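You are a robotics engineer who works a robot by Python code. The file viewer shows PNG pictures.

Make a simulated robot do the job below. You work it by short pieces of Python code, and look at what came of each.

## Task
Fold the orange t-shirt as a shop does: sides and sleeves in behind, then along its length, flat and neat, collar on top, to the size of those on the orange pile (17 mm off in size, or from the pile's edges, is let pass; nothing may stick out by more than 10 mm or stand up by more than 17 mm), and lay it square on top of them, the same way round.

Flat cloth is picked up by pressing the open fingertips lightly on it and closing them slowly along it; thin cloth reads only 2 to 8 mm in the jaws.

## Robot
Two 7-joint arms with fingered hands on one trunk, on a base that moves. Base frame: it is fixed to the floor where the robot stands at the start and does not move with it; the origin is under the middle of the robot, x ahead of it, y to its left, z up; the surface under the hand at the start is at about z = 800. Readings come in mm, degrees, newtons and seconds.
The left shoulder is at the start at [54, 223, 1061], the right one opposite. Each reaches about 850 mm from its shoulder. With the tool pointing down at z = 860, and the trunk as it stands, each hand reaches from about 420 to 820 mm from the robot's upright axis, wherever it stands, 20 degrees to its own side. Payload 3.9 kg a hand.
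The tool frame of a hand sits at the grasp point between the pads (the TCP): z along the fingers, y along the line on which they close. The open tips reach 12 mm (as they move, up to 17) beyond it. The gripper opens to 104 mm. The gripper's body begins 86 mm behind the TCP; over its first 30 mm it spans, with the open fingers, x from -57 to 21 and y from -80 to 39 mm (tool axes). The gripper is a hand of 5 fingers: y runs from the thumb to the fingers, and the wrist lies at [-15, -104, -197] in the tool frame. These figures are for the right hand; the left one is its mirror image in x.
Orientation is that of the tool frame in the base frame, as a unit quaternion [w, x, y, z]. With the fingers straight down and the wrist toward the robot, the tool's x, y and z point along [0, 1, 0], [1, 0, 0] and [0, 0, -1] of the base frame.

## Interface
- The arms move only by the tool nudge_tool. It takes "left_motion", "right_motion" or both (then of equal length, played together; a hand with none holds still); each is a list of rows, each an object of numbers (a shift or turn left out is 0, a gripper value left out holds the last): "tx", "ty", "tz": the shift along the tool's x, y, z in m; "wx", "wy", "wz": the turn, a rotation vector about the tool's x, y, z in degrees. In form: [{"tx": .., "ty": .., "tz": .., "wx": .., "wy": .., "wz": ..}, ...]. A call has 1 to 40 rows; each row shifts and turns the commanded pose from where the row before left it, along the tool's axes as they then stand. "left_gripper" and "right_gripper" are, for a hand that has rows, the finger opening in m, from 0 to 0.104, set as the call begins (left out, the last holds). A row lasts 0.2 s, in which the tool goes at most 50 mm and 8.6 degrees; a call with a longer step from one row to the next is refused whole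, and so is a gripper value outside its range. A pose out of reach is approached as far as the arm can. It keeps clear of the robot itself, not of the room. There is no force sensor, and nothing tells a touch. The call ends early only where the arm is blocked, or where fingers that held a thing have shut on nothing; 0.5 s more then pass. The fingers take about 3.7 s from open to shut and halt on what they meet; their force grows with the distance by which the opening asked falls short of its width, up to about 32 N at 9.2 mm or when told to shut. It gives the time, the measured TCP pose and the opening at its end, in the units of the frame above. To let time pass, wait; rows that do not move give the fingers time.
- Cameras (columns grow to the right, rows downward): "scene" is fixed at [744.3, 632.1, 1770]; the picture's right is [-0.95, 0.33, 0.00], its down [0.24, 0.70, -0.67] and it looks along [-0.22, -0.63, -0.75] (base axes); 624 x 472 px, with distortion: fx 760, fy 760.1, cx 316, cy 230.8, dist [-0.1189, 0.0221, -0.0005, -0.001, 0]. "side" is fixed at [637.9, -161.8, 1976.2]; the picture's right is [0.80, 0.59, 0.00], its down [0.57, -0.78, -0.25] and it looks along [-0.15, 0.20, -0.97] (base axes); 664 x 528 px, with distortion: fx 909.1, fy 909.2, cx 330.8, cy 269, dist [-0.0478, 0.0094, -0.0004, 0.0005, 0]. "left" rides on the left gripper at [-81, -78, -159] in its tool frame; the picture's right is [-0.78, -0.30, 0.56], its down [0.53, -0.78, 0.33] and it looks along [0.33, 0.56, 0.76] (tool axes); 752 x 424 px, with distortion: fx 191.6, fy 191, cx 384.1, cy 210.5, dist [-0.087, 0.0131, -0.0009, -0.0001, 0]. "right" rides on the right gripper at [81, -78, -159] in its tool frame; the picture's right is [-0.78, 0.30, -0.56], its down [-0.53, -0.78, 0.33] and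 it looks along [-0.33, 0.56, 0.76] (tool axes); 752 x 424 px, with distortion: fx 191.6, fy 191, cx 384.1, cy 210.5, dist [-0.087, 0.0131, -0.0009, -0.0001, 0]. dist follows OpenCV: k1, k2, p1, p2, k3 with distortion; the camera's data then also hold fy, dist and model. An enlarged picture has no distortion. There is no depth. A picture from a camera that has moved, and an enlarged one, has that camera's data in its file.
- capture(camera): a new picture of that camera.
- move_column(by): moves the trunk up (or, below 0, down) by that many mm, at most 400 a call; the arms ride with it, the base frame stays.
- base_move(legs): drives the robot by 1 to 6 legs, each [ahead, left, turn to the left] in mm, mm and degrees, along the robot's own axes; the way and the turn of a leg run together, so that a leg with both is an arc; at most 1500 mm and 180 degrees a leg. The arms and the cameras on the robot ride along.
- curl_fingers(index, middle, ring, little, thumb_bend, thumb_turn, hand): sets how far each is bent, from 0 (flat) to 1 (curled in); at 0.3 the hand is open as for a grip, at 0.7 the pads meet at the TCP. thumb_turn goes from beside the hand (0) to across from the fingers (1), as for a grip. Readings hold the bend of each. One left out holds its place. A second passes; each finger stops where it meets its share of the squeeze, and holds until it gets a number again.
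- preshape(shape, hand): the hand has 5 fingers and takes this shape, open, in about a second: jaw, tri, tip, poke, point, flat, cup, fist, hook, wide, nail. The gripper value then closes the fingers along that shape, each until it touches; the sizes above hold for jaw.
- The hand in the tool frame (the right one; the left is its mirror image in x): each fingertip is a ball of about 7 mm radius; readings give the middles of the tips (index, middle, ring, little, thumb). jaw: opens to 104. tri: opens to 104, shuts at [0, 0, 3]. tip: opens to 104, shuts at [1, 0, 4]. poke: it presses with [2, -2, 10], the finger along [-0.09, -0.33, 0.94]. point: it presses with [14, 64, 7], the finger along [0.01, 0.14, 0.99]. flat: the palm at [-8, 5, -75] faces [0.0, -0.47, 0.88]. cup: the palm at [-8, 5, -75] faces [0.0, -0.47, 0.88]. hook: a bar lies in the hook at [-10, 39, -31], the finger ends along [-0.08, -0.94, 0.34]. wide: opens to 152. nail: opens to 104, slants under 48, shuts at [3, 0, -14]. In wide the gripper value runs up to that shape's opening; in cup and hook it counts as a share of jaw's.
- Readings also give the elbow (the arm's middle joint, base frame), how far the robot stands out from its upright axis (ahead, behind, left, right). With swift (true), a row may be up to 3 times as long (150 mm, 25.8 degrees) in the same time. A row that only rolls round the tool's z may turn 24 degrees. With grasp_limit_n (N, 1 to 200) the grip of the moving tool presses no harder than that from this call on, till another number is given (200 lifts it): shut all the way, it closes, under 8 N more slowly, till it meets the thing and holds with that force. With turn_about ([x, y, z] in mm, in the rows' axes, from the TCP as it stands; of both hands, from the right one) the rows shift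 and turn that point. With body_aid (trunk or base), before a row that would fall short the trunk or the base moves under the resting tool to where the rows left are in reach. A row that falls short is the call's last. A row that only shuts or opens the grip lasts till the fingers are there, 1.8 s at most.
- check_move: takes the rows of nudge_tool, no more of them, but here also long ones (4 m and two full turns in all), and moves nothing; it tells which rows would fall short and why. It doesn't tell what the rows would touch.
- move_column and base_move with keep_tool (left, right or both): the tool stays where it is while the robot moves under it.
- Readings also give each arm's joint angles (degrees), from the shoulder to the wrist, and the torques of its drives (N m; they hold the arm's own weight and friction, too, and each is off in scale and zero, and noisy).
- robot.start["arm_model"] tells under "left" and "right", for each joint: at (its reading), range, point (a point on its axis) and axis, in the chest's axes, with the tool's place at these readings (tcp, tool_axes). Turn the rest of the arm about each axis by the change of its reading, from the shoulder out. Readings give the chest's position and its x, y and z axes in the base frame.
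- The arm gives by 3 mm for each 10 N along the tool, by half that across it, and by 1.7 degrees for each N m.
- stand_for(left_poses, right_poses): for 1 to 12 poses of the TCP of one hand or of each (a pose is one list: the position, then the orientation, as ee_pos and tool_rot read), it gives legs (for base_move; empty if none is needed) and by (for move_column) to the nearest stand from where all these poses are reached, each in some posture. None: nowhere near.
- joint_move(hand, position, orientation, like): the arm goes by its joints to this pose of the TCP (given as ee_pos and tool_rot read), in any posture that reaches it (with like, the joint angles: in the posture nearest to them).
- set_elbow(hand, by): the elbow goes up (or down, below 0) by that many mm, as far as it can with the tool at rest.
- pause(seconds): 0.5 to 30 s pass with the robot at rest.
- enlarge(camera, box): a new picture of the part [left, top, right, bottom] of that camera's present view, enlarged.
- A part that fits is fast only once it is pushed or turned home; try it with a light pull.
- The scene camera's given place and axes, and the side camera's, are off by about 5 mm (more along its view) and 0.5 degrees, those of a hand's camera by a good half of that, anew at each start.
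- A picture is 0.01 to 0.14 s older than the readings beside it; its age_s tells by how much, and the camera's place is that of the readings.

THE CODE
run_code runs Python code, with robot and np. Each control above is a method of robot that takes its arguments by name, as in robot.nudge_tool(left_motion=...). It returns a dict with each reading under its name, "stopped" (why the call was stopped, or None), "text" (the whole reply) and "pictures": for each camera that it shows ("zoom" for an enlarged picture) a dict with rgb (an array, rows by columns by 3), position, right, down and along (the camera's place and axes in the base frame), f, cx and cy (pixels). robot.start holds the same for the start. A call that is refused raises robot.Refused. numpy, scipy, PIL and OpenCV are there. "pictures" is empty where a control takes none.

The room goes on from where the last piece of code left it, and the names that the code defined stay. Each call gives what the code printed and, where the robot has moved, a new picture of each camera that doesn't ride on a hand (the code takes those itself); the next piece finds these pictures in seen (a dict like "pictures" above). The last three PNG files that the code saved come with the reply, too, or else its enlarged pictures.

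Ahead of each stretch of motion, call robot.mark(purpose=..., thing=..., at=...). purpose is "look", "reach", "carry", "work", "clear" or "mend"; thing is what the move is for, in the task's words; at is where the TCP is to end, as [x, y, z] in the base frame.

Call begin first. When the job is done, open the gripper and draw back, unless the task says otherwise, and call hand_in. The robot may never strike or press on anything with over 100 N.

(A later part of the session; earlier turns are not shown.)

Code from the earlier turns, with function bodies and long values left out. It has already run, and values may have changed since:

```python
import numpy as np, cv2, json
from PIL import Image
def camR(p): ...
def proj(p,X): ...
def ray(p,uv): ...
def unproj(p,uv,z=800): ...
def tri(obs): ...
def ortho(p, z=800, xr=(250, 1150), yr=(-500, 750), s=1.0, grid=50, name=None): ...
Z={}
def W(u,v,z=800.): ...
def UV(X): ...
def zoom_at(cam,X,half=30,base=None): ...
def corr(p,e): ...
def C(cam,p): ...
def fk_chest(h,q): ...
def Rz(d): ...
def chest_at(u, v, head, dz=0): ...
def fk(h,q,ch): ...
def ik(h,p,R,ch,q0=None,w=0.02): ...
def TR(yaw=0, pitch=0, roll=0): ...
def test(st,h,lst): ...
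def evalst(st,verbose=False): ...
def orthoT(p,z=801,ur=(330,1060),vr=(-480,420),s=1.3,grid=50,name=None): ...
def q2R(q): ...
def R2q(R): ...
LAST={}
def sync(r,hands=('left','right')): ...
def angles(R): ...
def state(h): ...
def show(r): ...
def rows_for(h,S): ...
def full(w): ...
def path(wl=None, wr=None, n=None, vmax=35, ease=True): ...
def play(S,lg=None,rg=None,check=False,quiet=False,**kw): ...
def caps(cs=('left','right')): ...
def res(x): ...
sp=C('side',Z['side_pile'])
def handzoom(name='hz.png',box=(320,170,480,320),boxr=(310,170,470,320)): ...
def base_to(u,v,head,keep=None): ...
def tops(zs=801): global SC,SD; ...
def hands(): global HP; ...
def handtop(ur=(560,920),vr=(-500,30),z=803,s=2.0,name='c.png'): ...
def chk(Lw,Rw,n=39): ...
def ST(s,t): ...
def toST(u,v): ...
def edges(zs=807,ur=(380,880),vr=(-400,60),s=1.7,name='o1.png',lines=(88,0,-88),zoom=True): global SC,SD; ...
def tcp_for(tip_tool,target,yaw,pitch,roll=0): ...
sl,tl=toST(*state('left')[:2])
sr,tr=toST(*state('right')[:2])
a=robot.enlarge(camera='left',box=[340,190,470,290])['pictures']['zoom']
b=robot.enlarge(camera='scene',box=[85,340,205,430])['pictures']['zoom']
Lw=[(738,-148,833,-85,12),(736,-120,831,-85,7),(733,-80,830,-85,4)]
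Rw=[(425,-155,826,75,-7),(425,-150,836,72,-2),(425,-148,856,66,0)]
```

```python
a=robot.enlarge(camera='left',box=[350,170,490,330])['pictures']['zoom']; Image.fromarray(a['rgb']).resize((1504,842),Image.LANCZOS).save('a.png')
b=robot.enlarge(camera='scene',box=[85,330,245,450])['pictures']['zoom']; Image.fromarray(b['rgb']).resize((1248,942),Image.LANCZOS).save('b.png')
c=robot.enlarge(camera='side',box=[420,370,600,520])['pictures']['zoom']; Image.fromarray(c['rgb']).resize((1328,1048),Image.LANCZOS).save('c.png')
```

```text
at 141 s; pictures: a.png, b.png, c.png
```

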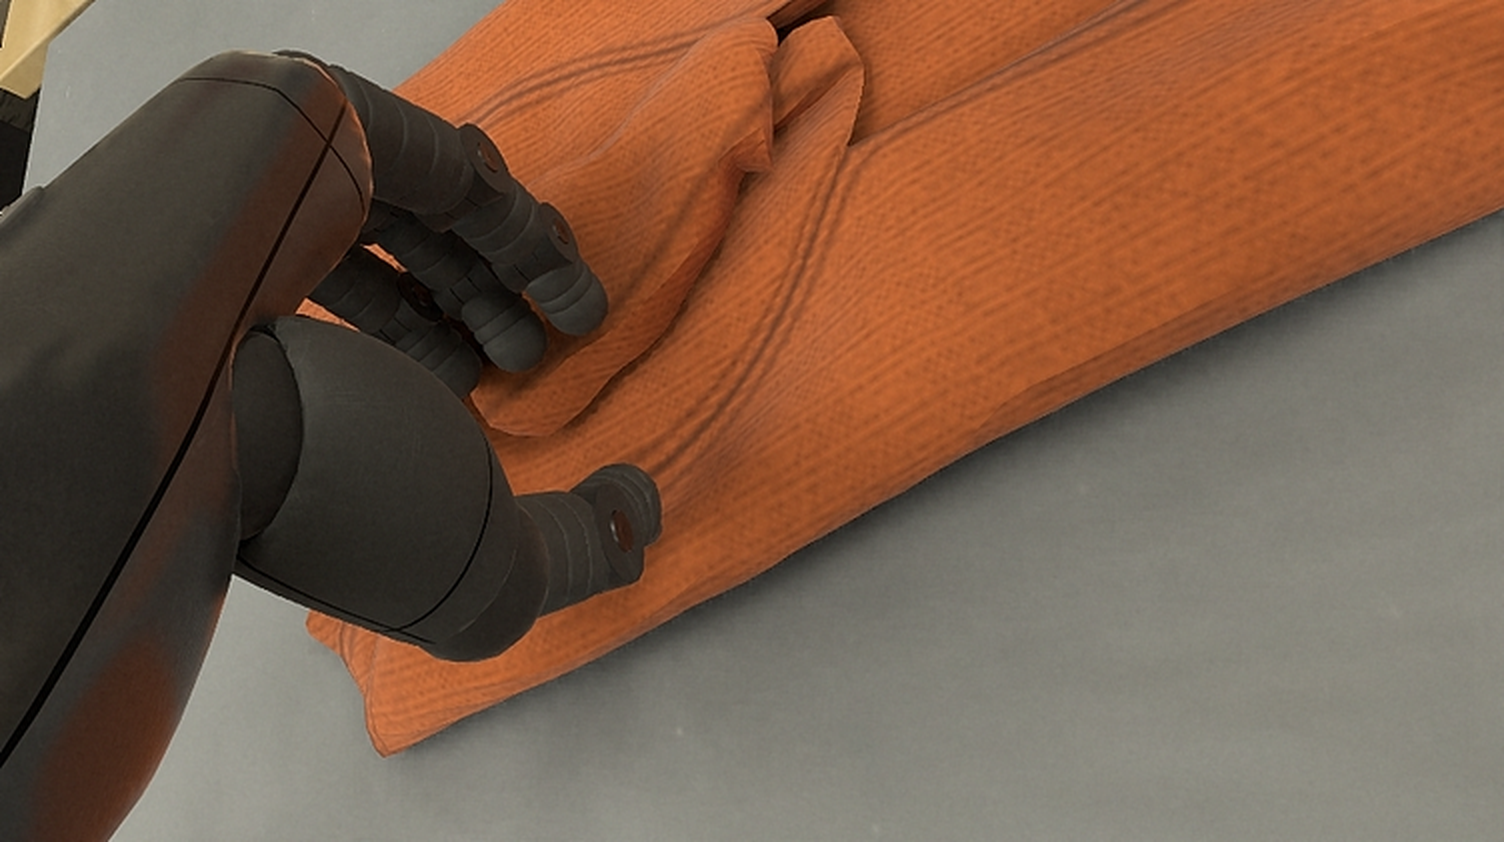

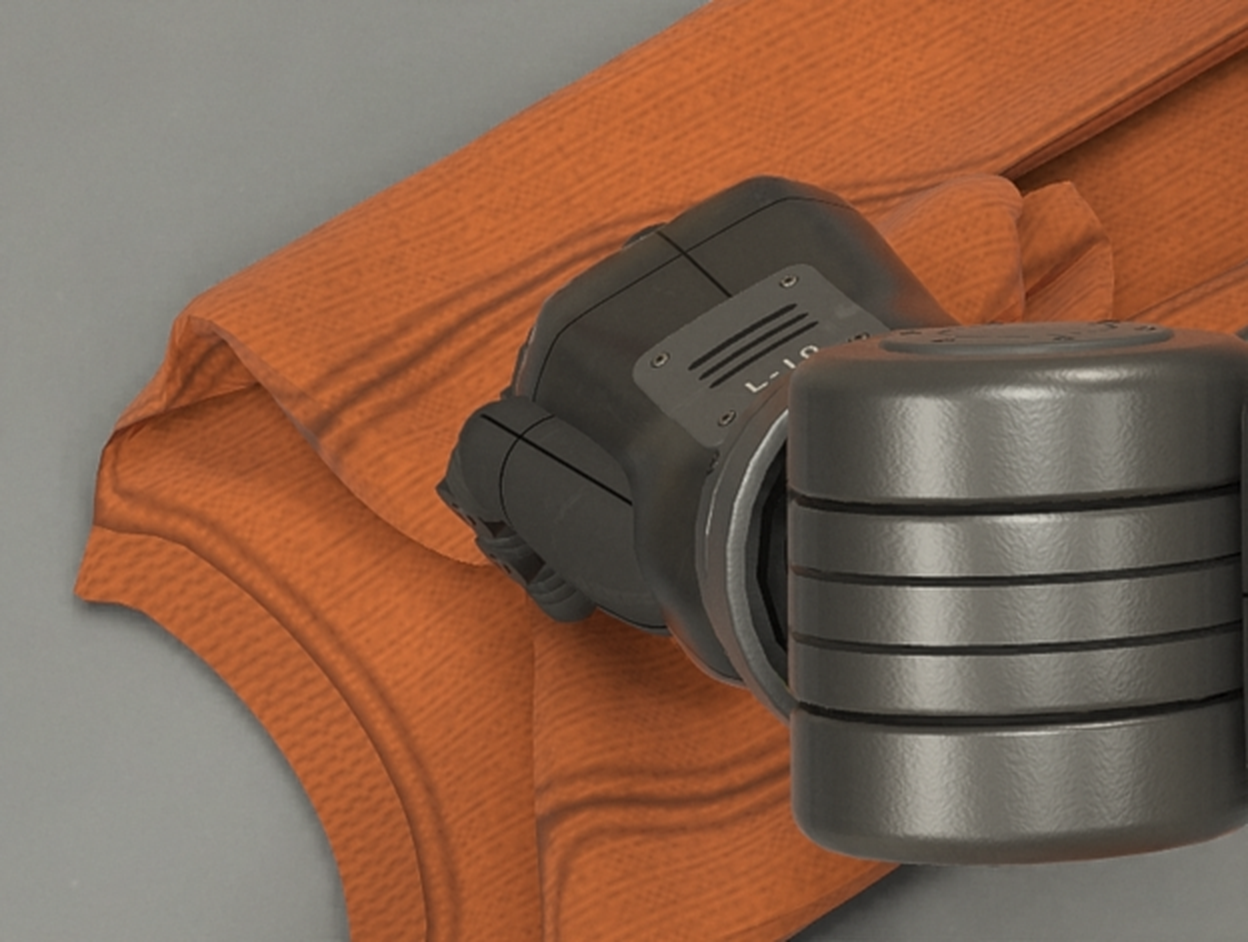

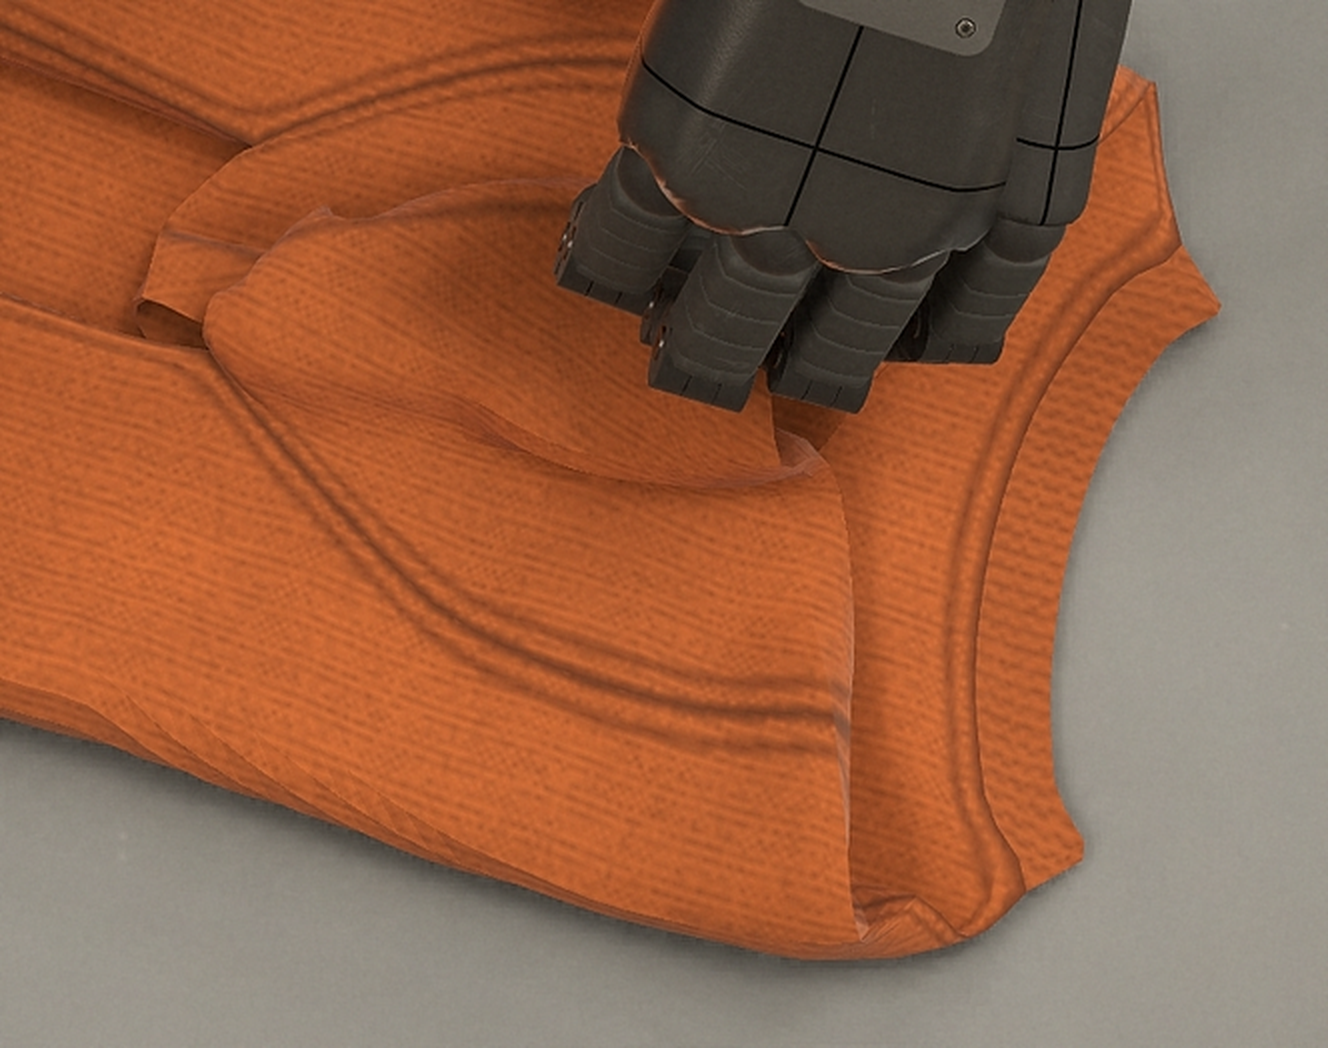

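```python
A_=C('left',a);B_=C('scene',b);C_=C('side',c)
for n_,o in [('corner top',[(B_,(188/2,316/2)),(C_,(864/2,936/2))]),('kink',[(B_,(113/2,432/2)),(C_,(958/2,936/2))]),('neckR',[(B_,(77/2,596/2)),(C_,(1083/2,858/2))]),('seam top',[(B_,(318/2,435/2)),(C_,(838/2,715/2))]),
  ('R sleeve bump',[(B_,(1005/2,180/2)),(C_,(207/2,320/2)),(A_,(762/2,17/2))]),('L cuff',[(B_,(1072/2,183/2)),(C_,(137/2,305/2)),(A_,(834/2,17/2))]),('L shoulder',[(A_,(387/2,755/2)),(C_,(1155/2,83/2))])]:
    X,e=tri(o); print(n_,UV(X),e)
rp3=C('right',Z['rp3']); lp3=C('left',Z['lp3']); rp4=C('right',Z['rp4'])
for n_,o in [('pile far R',[(rp3,(556,327)),(lp3,(375,490-421))]),('pile far L',[(rp3,(468,143)),(lp3,(273,790-421)),(rp4,(360,65))]),('pile sh L',[(rp3,(329,76)),(rp4,(250,82)),(sp,(497,45))]),('pile neck R',[(rp3,(373,256)),(lp3,(631,686-421))]),('pile sh R',[(rp3,(432,313)),(lp3,(585,562-421))])]:
    X,e=tri(o); print(n_,UV(X),e)
A=orthoT(lp3,z=853,ur=(670,960),vr=(130,380),s=3,grid=20); B=orthoT(rp3,z=853,ur=(670,960),vr=(130,380),s=3,grid=20)
Image.fromarray(np.hstack([np.array(A),np.array(B)])).save('c.png')
```

```text
corner top [ 815.8 -201.1  823.1] [array([-3.8,  0.2]), array([-3.2, -2.6])]
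kink [ 835.4 -193.7  809.5] [array([-0.5, -0.2]), array([-0.4, -0.3])]
neckR [ 853.7 -170.9  800. ] [array([-0.9, -0.1]), array([-0.8, -0.6])]
seam top [ 802.2 -166.8  817.6] [array([ 3.4, -0.7]), array([2.8, 2.3])]
R sleeve bump [ 670.4 -145.5  823.1] [array([ 0.6, -0.9]), array([0.3, 0.3]), array([-0.2,  0.5])]
L cuff [ 657.8 -145.9  810.1] [array([-1.2,  0.2]), array([-1.1, -0.9]), array([-0.1, -0.2])]
L shoulder [819.7 -32.4 801.9] [array([-0.3,  0.6]), array([-0.6,  0.4])]
pile far R [907.5 169.1 856.4] [array([0.4, 0.6]), array([0. , 0.7])]
pile far L [902.1 333.3 860.4] [array([-0.2, -1.1]), array([ 0.8, -2.7]), array([-0.1,  0. ])]
pile sh L [722.5 335.3 857.4] [array([ 1. , -1.8]), array([-1. ,  0.9]), array([1.3, 1. ])]
pile neck R [700.8 200.1 846.7] [array([0.2, 0.7]), array([0.1, 1. ])]
pile sh R [728.4 161.5 853.1] [array([0.6, 1.1]), array([0.2, 1.7])]
at 141 s; pictures: c.png
```

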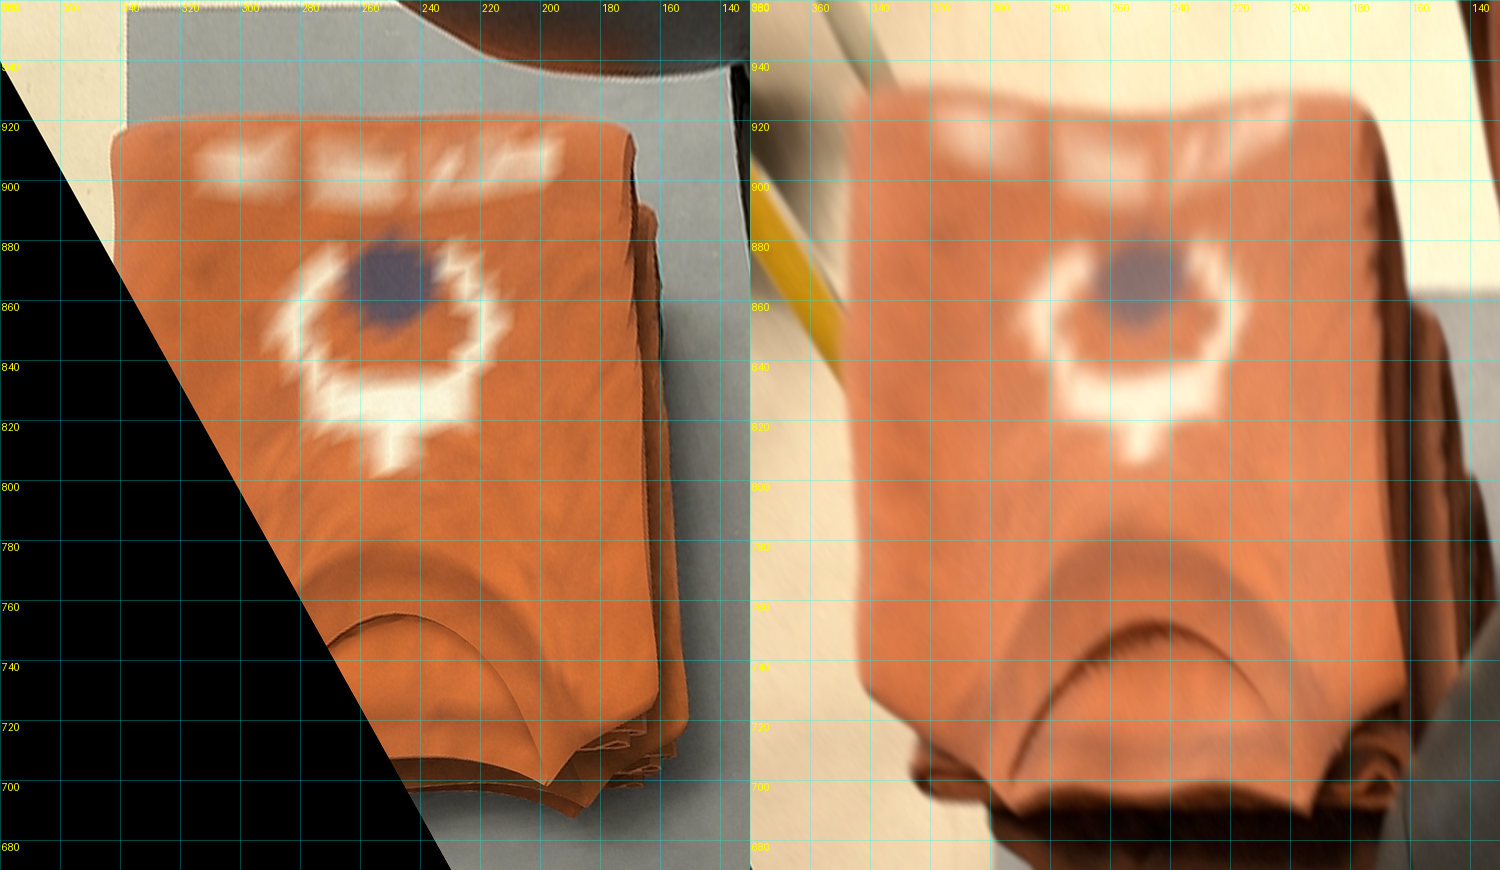

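```python
ix=LAST['r']['left_fingertips'][0]
robot.mark(purpose='work',thing='orange t-shirt, pat the right shoulder corner flat',at=W(790,-190,816).round().tolist())
Lw=[(738,-66,848,-80,3),(770,-125,868,-45,1),tcp_for(ix,(806,-188,842),-20,0),tcp_for(ix,(809,-192,824),-20,0),tcp_for(ix,(812,-196,810),-20,0)]
print(np.array(Lw))
if chk(Lw,None):
    r=play(path(Lw,None,vmax=24)); edges(); _=handzoom()
```

```text
Traceback (most recent call last):
  File "code70", line 5, in <module>
    print(np.array(Lw))
          ~~~~~~~~^^^^
ValueError: setting an array element with a sequence. The requested array has an inhomogeneous shape after 1 dimensions. The detected shape was (5,) + inhomogeneous part.
at 141 s; pictures: none, as the robot has not moved
```

```python
print(np.array([full(w) for w in Lw]))
if chk(Lw,None):
    r=play(path(Lw,None,vmax=24)); edges(); _=handzoom()
```

```text
[[ 738.   -66.   848.   -80.     3.     0. ]
 [ 770.  -125.   868.   -45.     1.     0. ]
 [ 788.8 -175.5  845.9  -20.     0.     0. ]
 [ 791.8 -179.5  827.9  -20.     0.     0. ]
 [ 794.8 -183.5  813.9  -20.     0.     0. ]]
every row is in reach
t 145.3 stopped None
left uv [ 795.  -184.2  815.3] ang [-20.2   0.2   0. ] dcmd [ 0.2 -0.7  1.4] w 29.4
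   q [ 91.4  30.4 -85.6  70.   62.4 -57.1  36.9] tq [15.24, -0.5, 5.41, 2.03, -0.24, 0.57, 0.18] elb [ 491.6   86.  1025. ]
   tips [[-5.9, 20.4, 3.9], [10.4, 21.2, 3.7], [26.3, 22.4, 0.2], [43.2, 23.7, -12.0], [-0.3, -22.4, 2.4]] bend [0.6, 0.59, 0.59, 0.59, 0.58, 1.0]
right uv [ 424.2 -148.8  855. ] ang [66.2 -0.2  0.1] dcmd [-0.8 -0.8 -1. ] w 29.0
   q [ 100.3   12.2  -92.7  118.5 -110.3   55.8 -144.4] tq [8.07, 0.14, 6.86, -0.41, -0.42, -0.7, -0.1] elb [ 401.3 -553.2 1069. ]
   tips [[6.4, 21.4, 5.1], [-11.0, 21.3, 4.3], [-27.3, 23.3, -0.1], [-42.9, 23.9, -11.3], [0.3, -22.6, 3.2]] bend [0.58, 0.58, 0.58, 0.59, 0.58, 1.0]
at 145 s; pictures: scene, side, o1.png, hz.png
```

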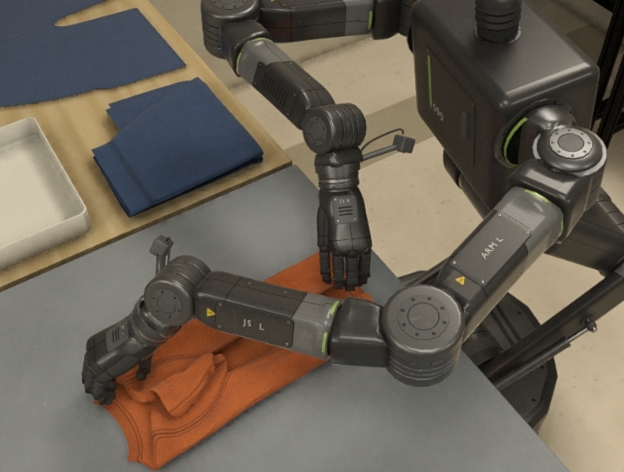

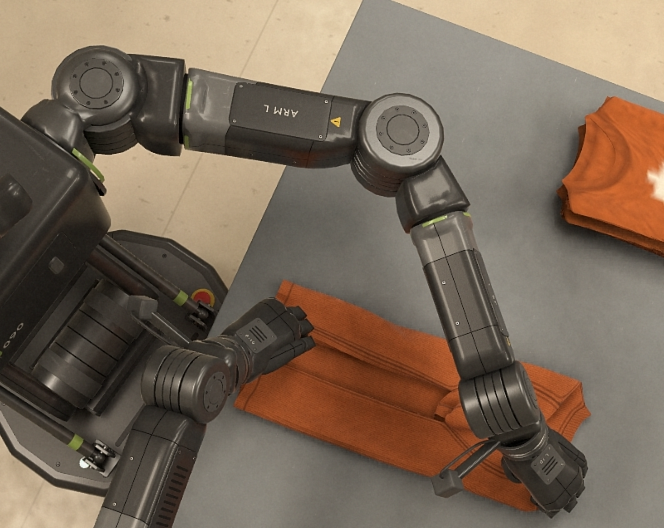

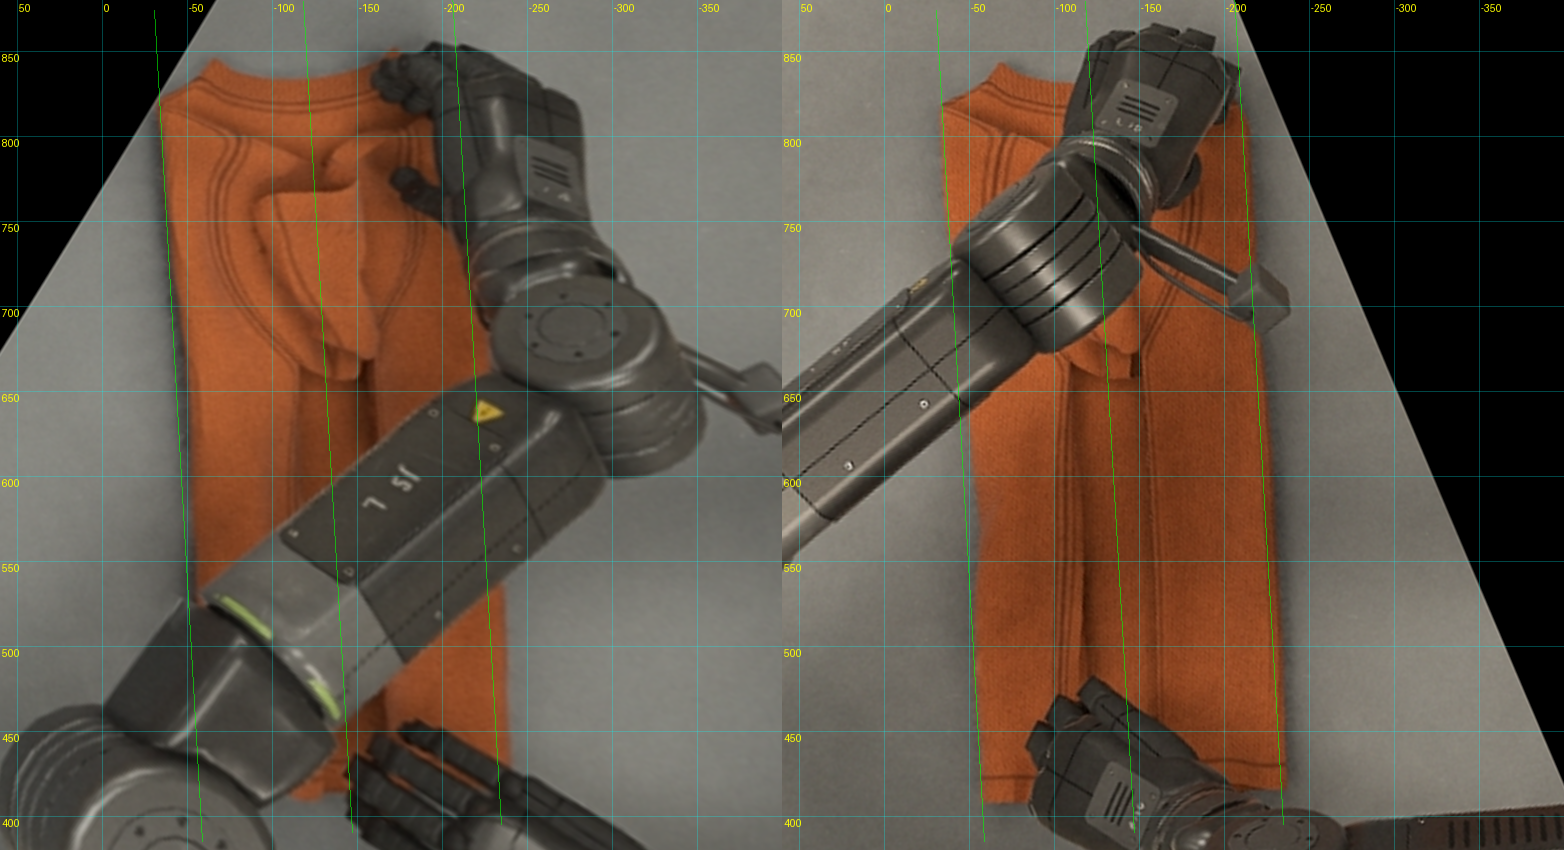

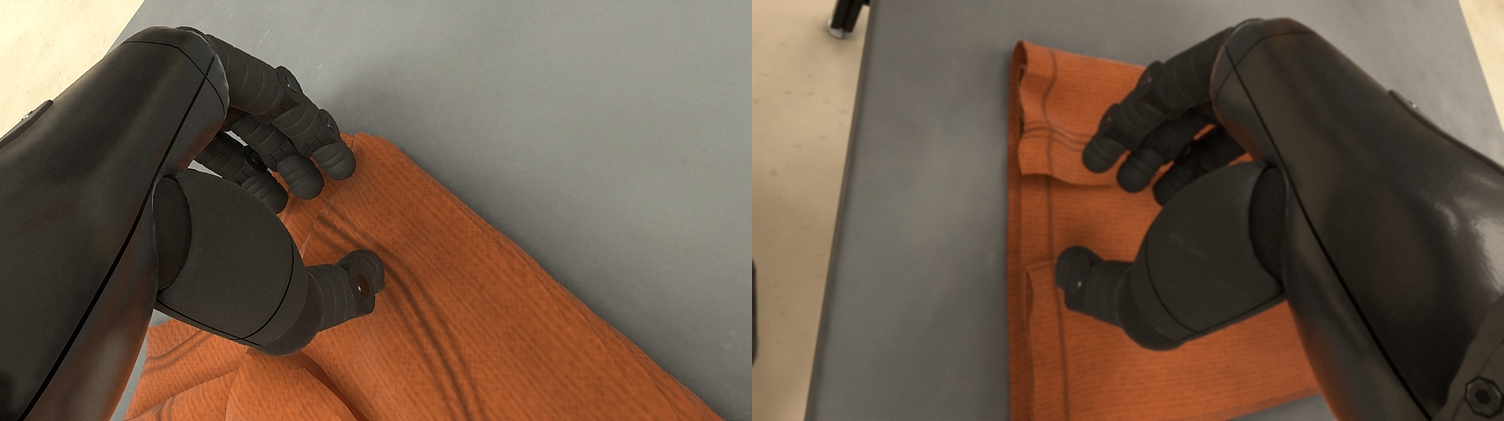

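```python
robot.mark(purpose='clear',thing='orange t-shirt',at=W(700,-70,885).round().tolist())
r=play(path([(792,-180,845,-22,0),(720,-60,885,-40,0)],None,vmax=30)); edges()
a=robot.enlarge(camera='left',box=[380,150,520,290])['pictures']['zoom']; Image.fromarray(a['rgb']).resize((1504,842),Image.LANCZOS).save('a.png')
c=robot.enlarge(camera='side',box=[420,370,600,520])['pictures']['zoom']; Image.fromarray(c['rgb']).resize((1328,1048),Image.LANCZOS).save('c.png')
b=robot.enlarge(camera='scene',box=[85,330,245,450])['pictures']['zoom']; Image.fromarray(b['rgb']).resize((1248,942),Image.LANCZOS).save('b.png')
```

```text
t 147.5 stopped None
left uv [720.5 -60.4 885.3] ang [-40.1   0.1   0.4] dcmd [ 0.5 -0.4  0.3] w 28.7
   q [ 93.5  56.5 -78.3  91.2  83.2 -60.4   6. ] tq [13.16, -0.05, 7.58, 1.12, -0.01, 0.72, 0.1] elb [ 422.5  216.2 1047. ]
   tips [[-5.9, 20.4, 3.9], [10.4, 21.2, 3.7], [26.3, 22.4, 0.2], [43.2, 23.7, -12.0], [-0.3, -22.4, 2.4]] bend [0.6, 0.59, 0.59, 0.59, 0.59, 1.0]
right uv [ 424.6 -148.9  854.7] ang [66.2 -0.2  0.1] dcmd [-0.4 -0.9 -1.3] w 29.0
   q [ 100.2   12.4  -92.7  118.5 -110.3   55.7 -144.5] tq [8.51, 0.3, 6.93, 0.0, -0.45, -0.59, -0.05] elb [ 400.1 -554.  1068. ]
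   tips [[6.4, 21.4, 5.1], [-11.0, 21.3, 4.3], [-27.3, 23.3, -0.1], [-42.9, 23.9, -11.3], [0.3, -22.6, 3.2]] bend [0.58, 0.58, 0.58, 0.59, 0.58, 1.0]
at 148 s; pictures: scene, side, a.png, c.png, b.png
```

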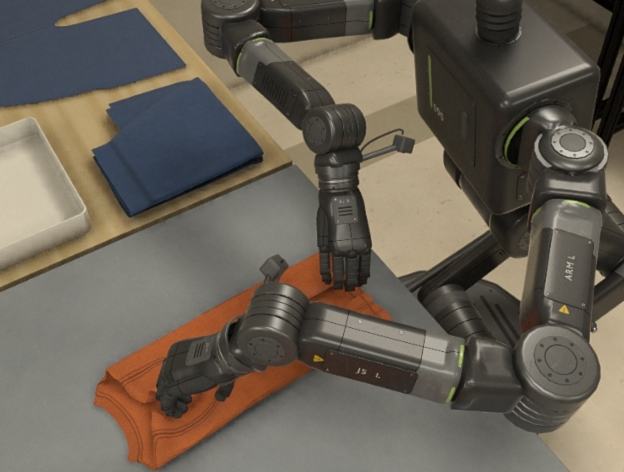

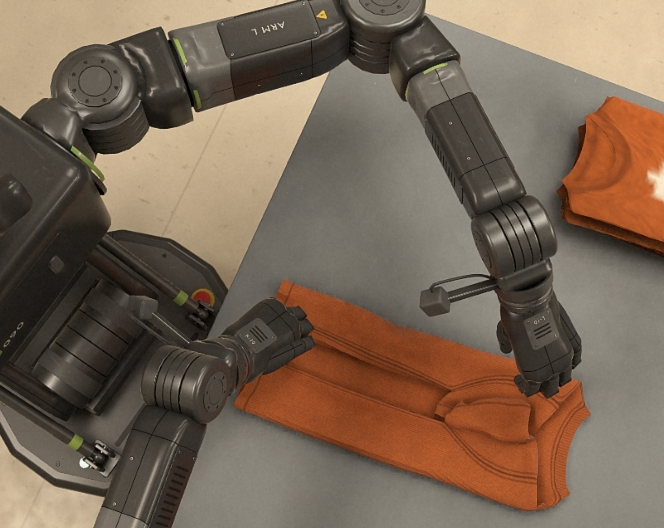

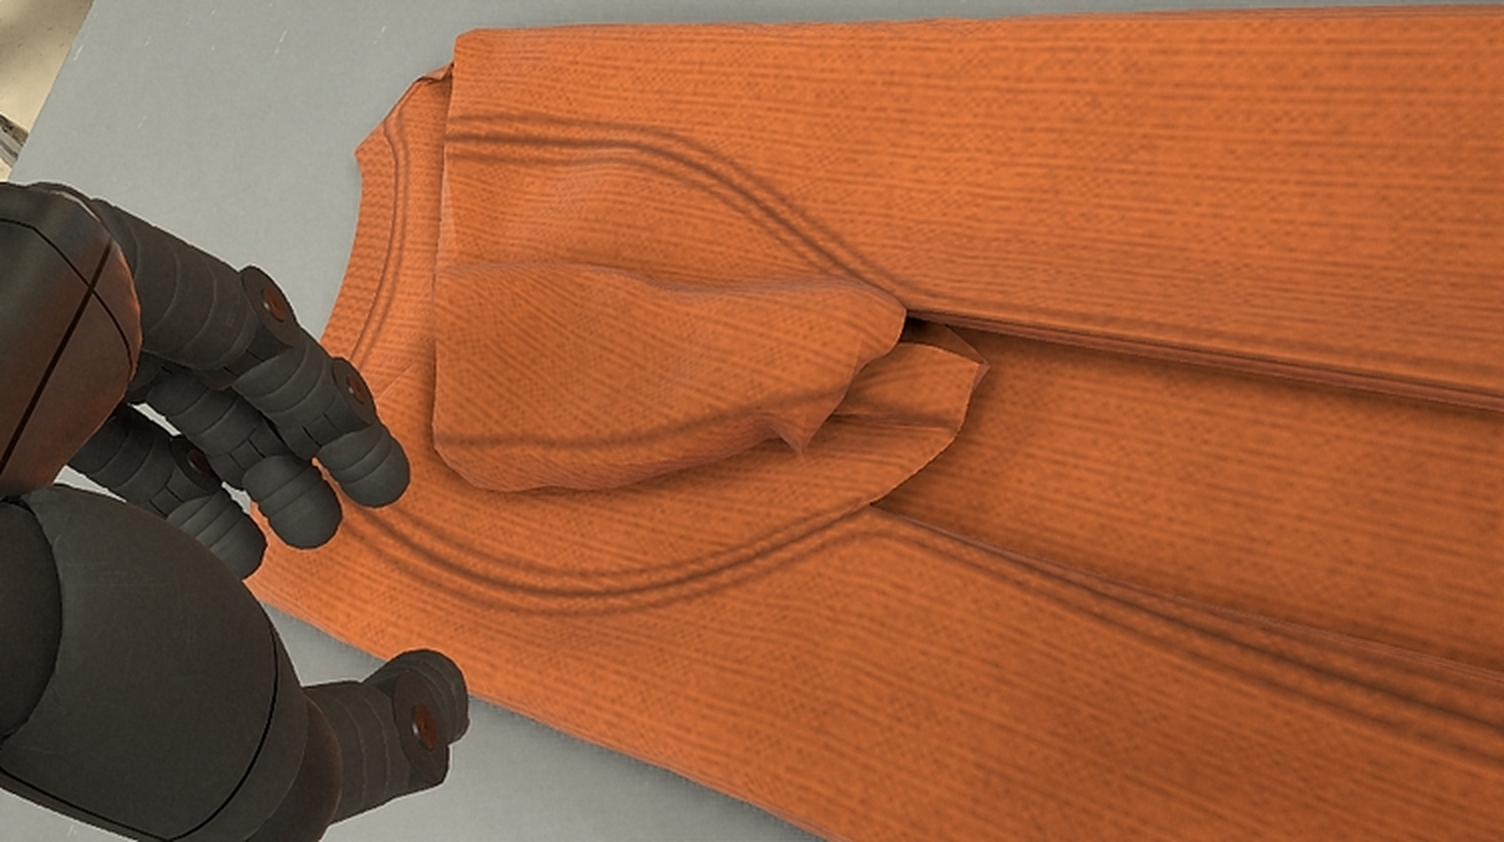

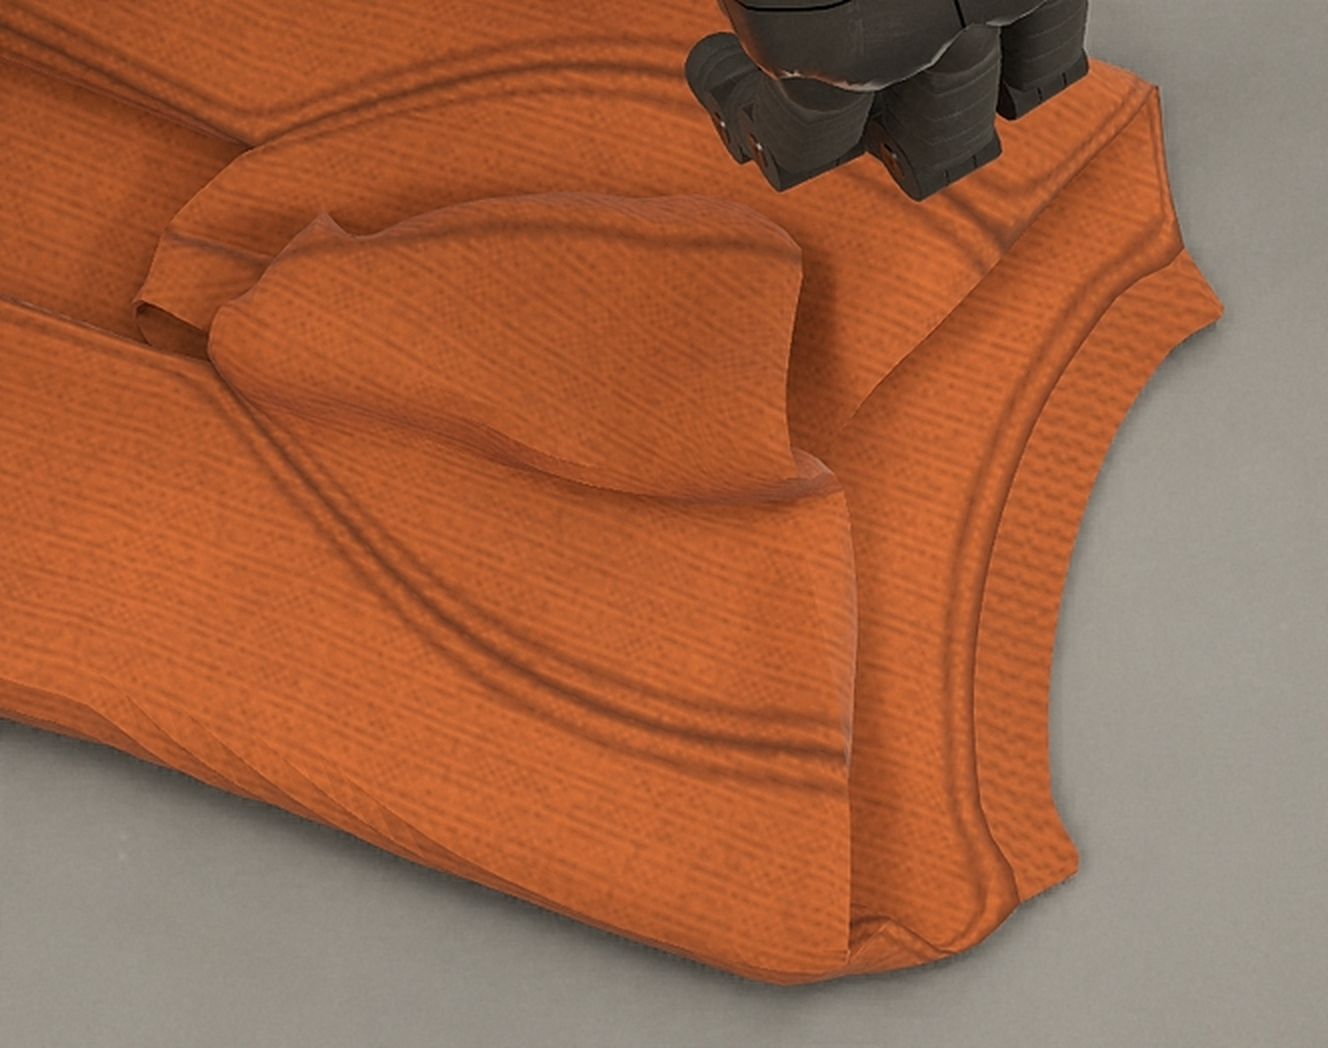

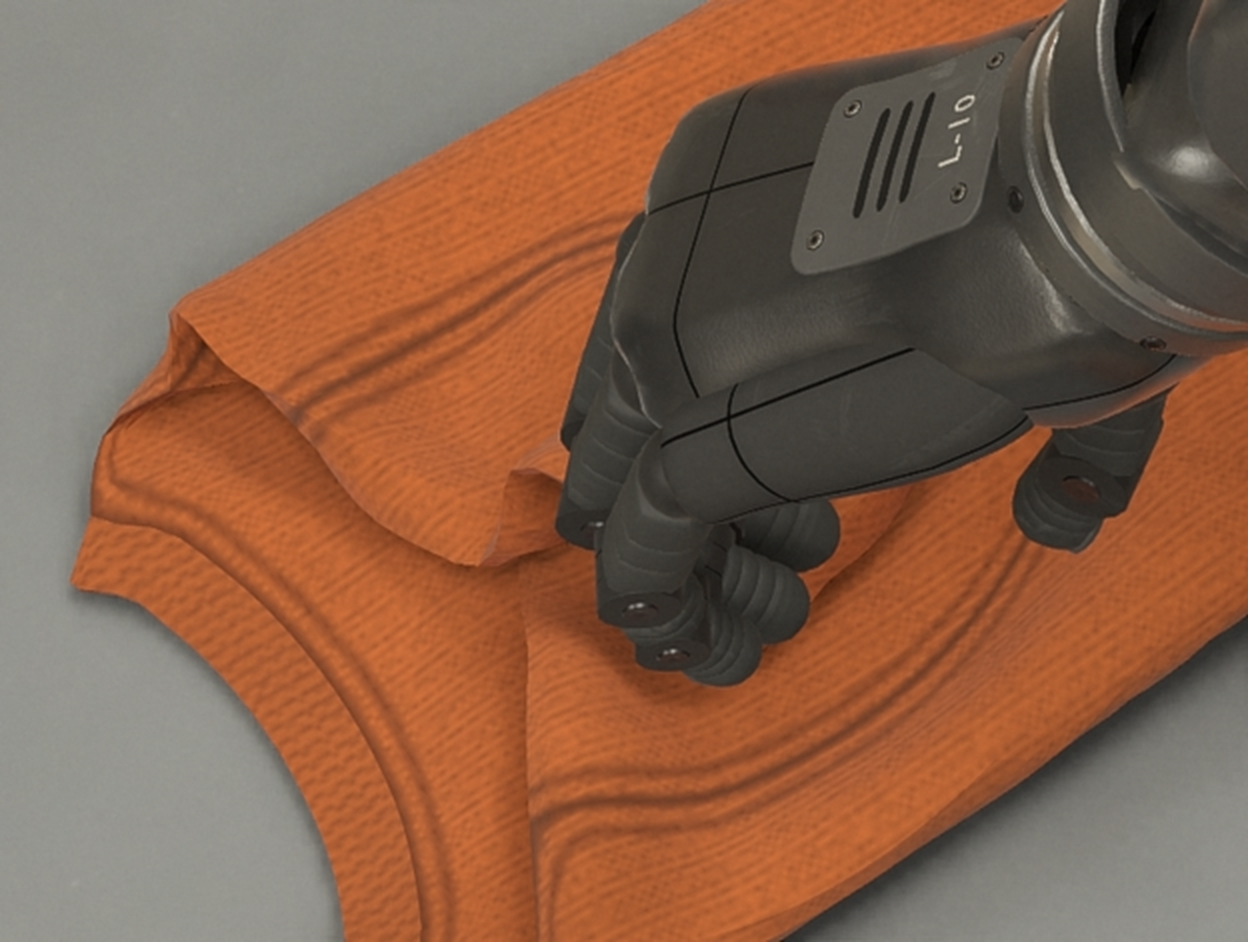

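```python
A_=C('left',a);B_=C('scene',b);C_=C('side',c)
for n_,o in [('corner top',[(B_,(177/2,311/2)),(C_,(848/2,958/2)),(A_,(455/2,42/2))]),('crest far',[(B_,(513/2,472/2)),(C_,(797/2,478/2)),(A_,(437/2,272/2))]),('valley far',[(B_,(487/2,565/2)),(C_,(832/2,472/2))]),
  ('cuff tip',[(C_,(802/2,248/2)),(A_,(436/2,450/2))]),('cuff near',[(C_,(323/2,208/2)),(A_,(802/2,456/2))]),('crest near',[(C_,(211/2,325/2)),(A_,(905/2,315/2))]),('cuff line mid',[(C_,(560/2,226/2)),(A_,(610/2,440/2))])]:
    X,e=tri(o); print(n_,UV(X),e)
```

```text
corner top [ 816.4 -205.   817.5] [array([-0.5,  3.7]), array([-0.8, -2.6]), array([ 0.8, -3.3])]
crest far [ 777.3 -131.3  831.4] [array([0.7, 2. ]), array([-0.7, -1.3]), array([-0. , -2.3])]
valley far [ 786.7 -126.1  816.1] [array([ 2.7, -0.7]), array([2.1, 1.7])]
cuff tip [767.4 -89.1 813.9] [array([ 0.2, -0.3]), array([ 0.2, -0.2])]
cuff near [ 683.4 -116.1  809.9] [array([-0.7,  0.1]), array([-0.6,  0.1])]
crest near [ 670.6 -146.4  824.5] [array([-1.7, -0. ]), array([-1.7,  0.1])]
cuff line mid [ 723.5 -104.3  816.3] [array([-3.7,  1.9]), array([-3.1,  1.5])]
at 148 s; pictures: none, as the robot has not moved
```

```python
robot.mark(purpose='work',thing='orange t-shirt, smooth the right sleeve',at=W(740,-72,824).round().tolist())
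Lw=[tcp_for(ix,(731,-116,842),-76,-5),tcp_for(ix,(732,-117,818),-80,-6)]
r=play(path(Lw,None,vmax=22),quiet=True)
Lw=[tcp_for(ix,(729,-93,817.5),-80,-6)]
r=play(path(Lw,None,n=6))
a=robot.enlarge(camera='left',box=[360,170,500,310])['pictures']['zoom']; Image.fromarray(a['rgb']).resize((1504,842),Image.LANCZOS).save('a.png')
c=robot.enlarge(camera='side',box=[420,370,600,520])['pictures']['zoom']; Image.fromarray(c['rgb']).resize((1328,1048),Image.LANCZOS).save('c.png')
edges()
```

```text
t 152.2 stopped None
left uv [732.3 -73.3 823.9] ang [-80.1  -6.    0. ] dcmd [ 1.  -0.9  0.4] w 28.7
   q [ 88.1  43.1 -75.1  65.4 103.2 -72.9 -51. ] tq [16.05, 0.81, 6.33, 1.87, 0.48, 0.31, 0.09] elb [ 463.5  154.2 1019. ]
   tips [[-5.9, 20.4, 3.9], [10.4, 21.2, 3.7], [26.3, 22.4, 0.2], [43.2, 23.7, -12.0], [-0.3, -22.4, 2.4]] bend [0.59, 0.59, 0.59, 0.59, 0.59, 1.0]
right uv [ 424.6 -148.9  854.7] ang [66.2 -0.2  0.1] dcmd [-0.4 -0.9 -1.3] w 29.0
   q [ 100.3   12.3  -92.7  118.5 -110.3   55.8 -144.4] tq [8.61, 0.3, 6.98, -0.1, -0.47, -0.61, -0.05] elb [ 401.3 -553.2 1068. ]
   tips [[6.4, 21.4, 5.1], [-11.0, 21.3, 4.3], [-27.3, 23.3, -0.1], [-42.9, 23.9, -11.3], [0.3, -22.6, 3.2]] bend [0.58, 0.58, 0.58, 0.59, 0.58, 1.0]
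at 152 s; pictures: scene, side, a.png, c.png, o1.png
```

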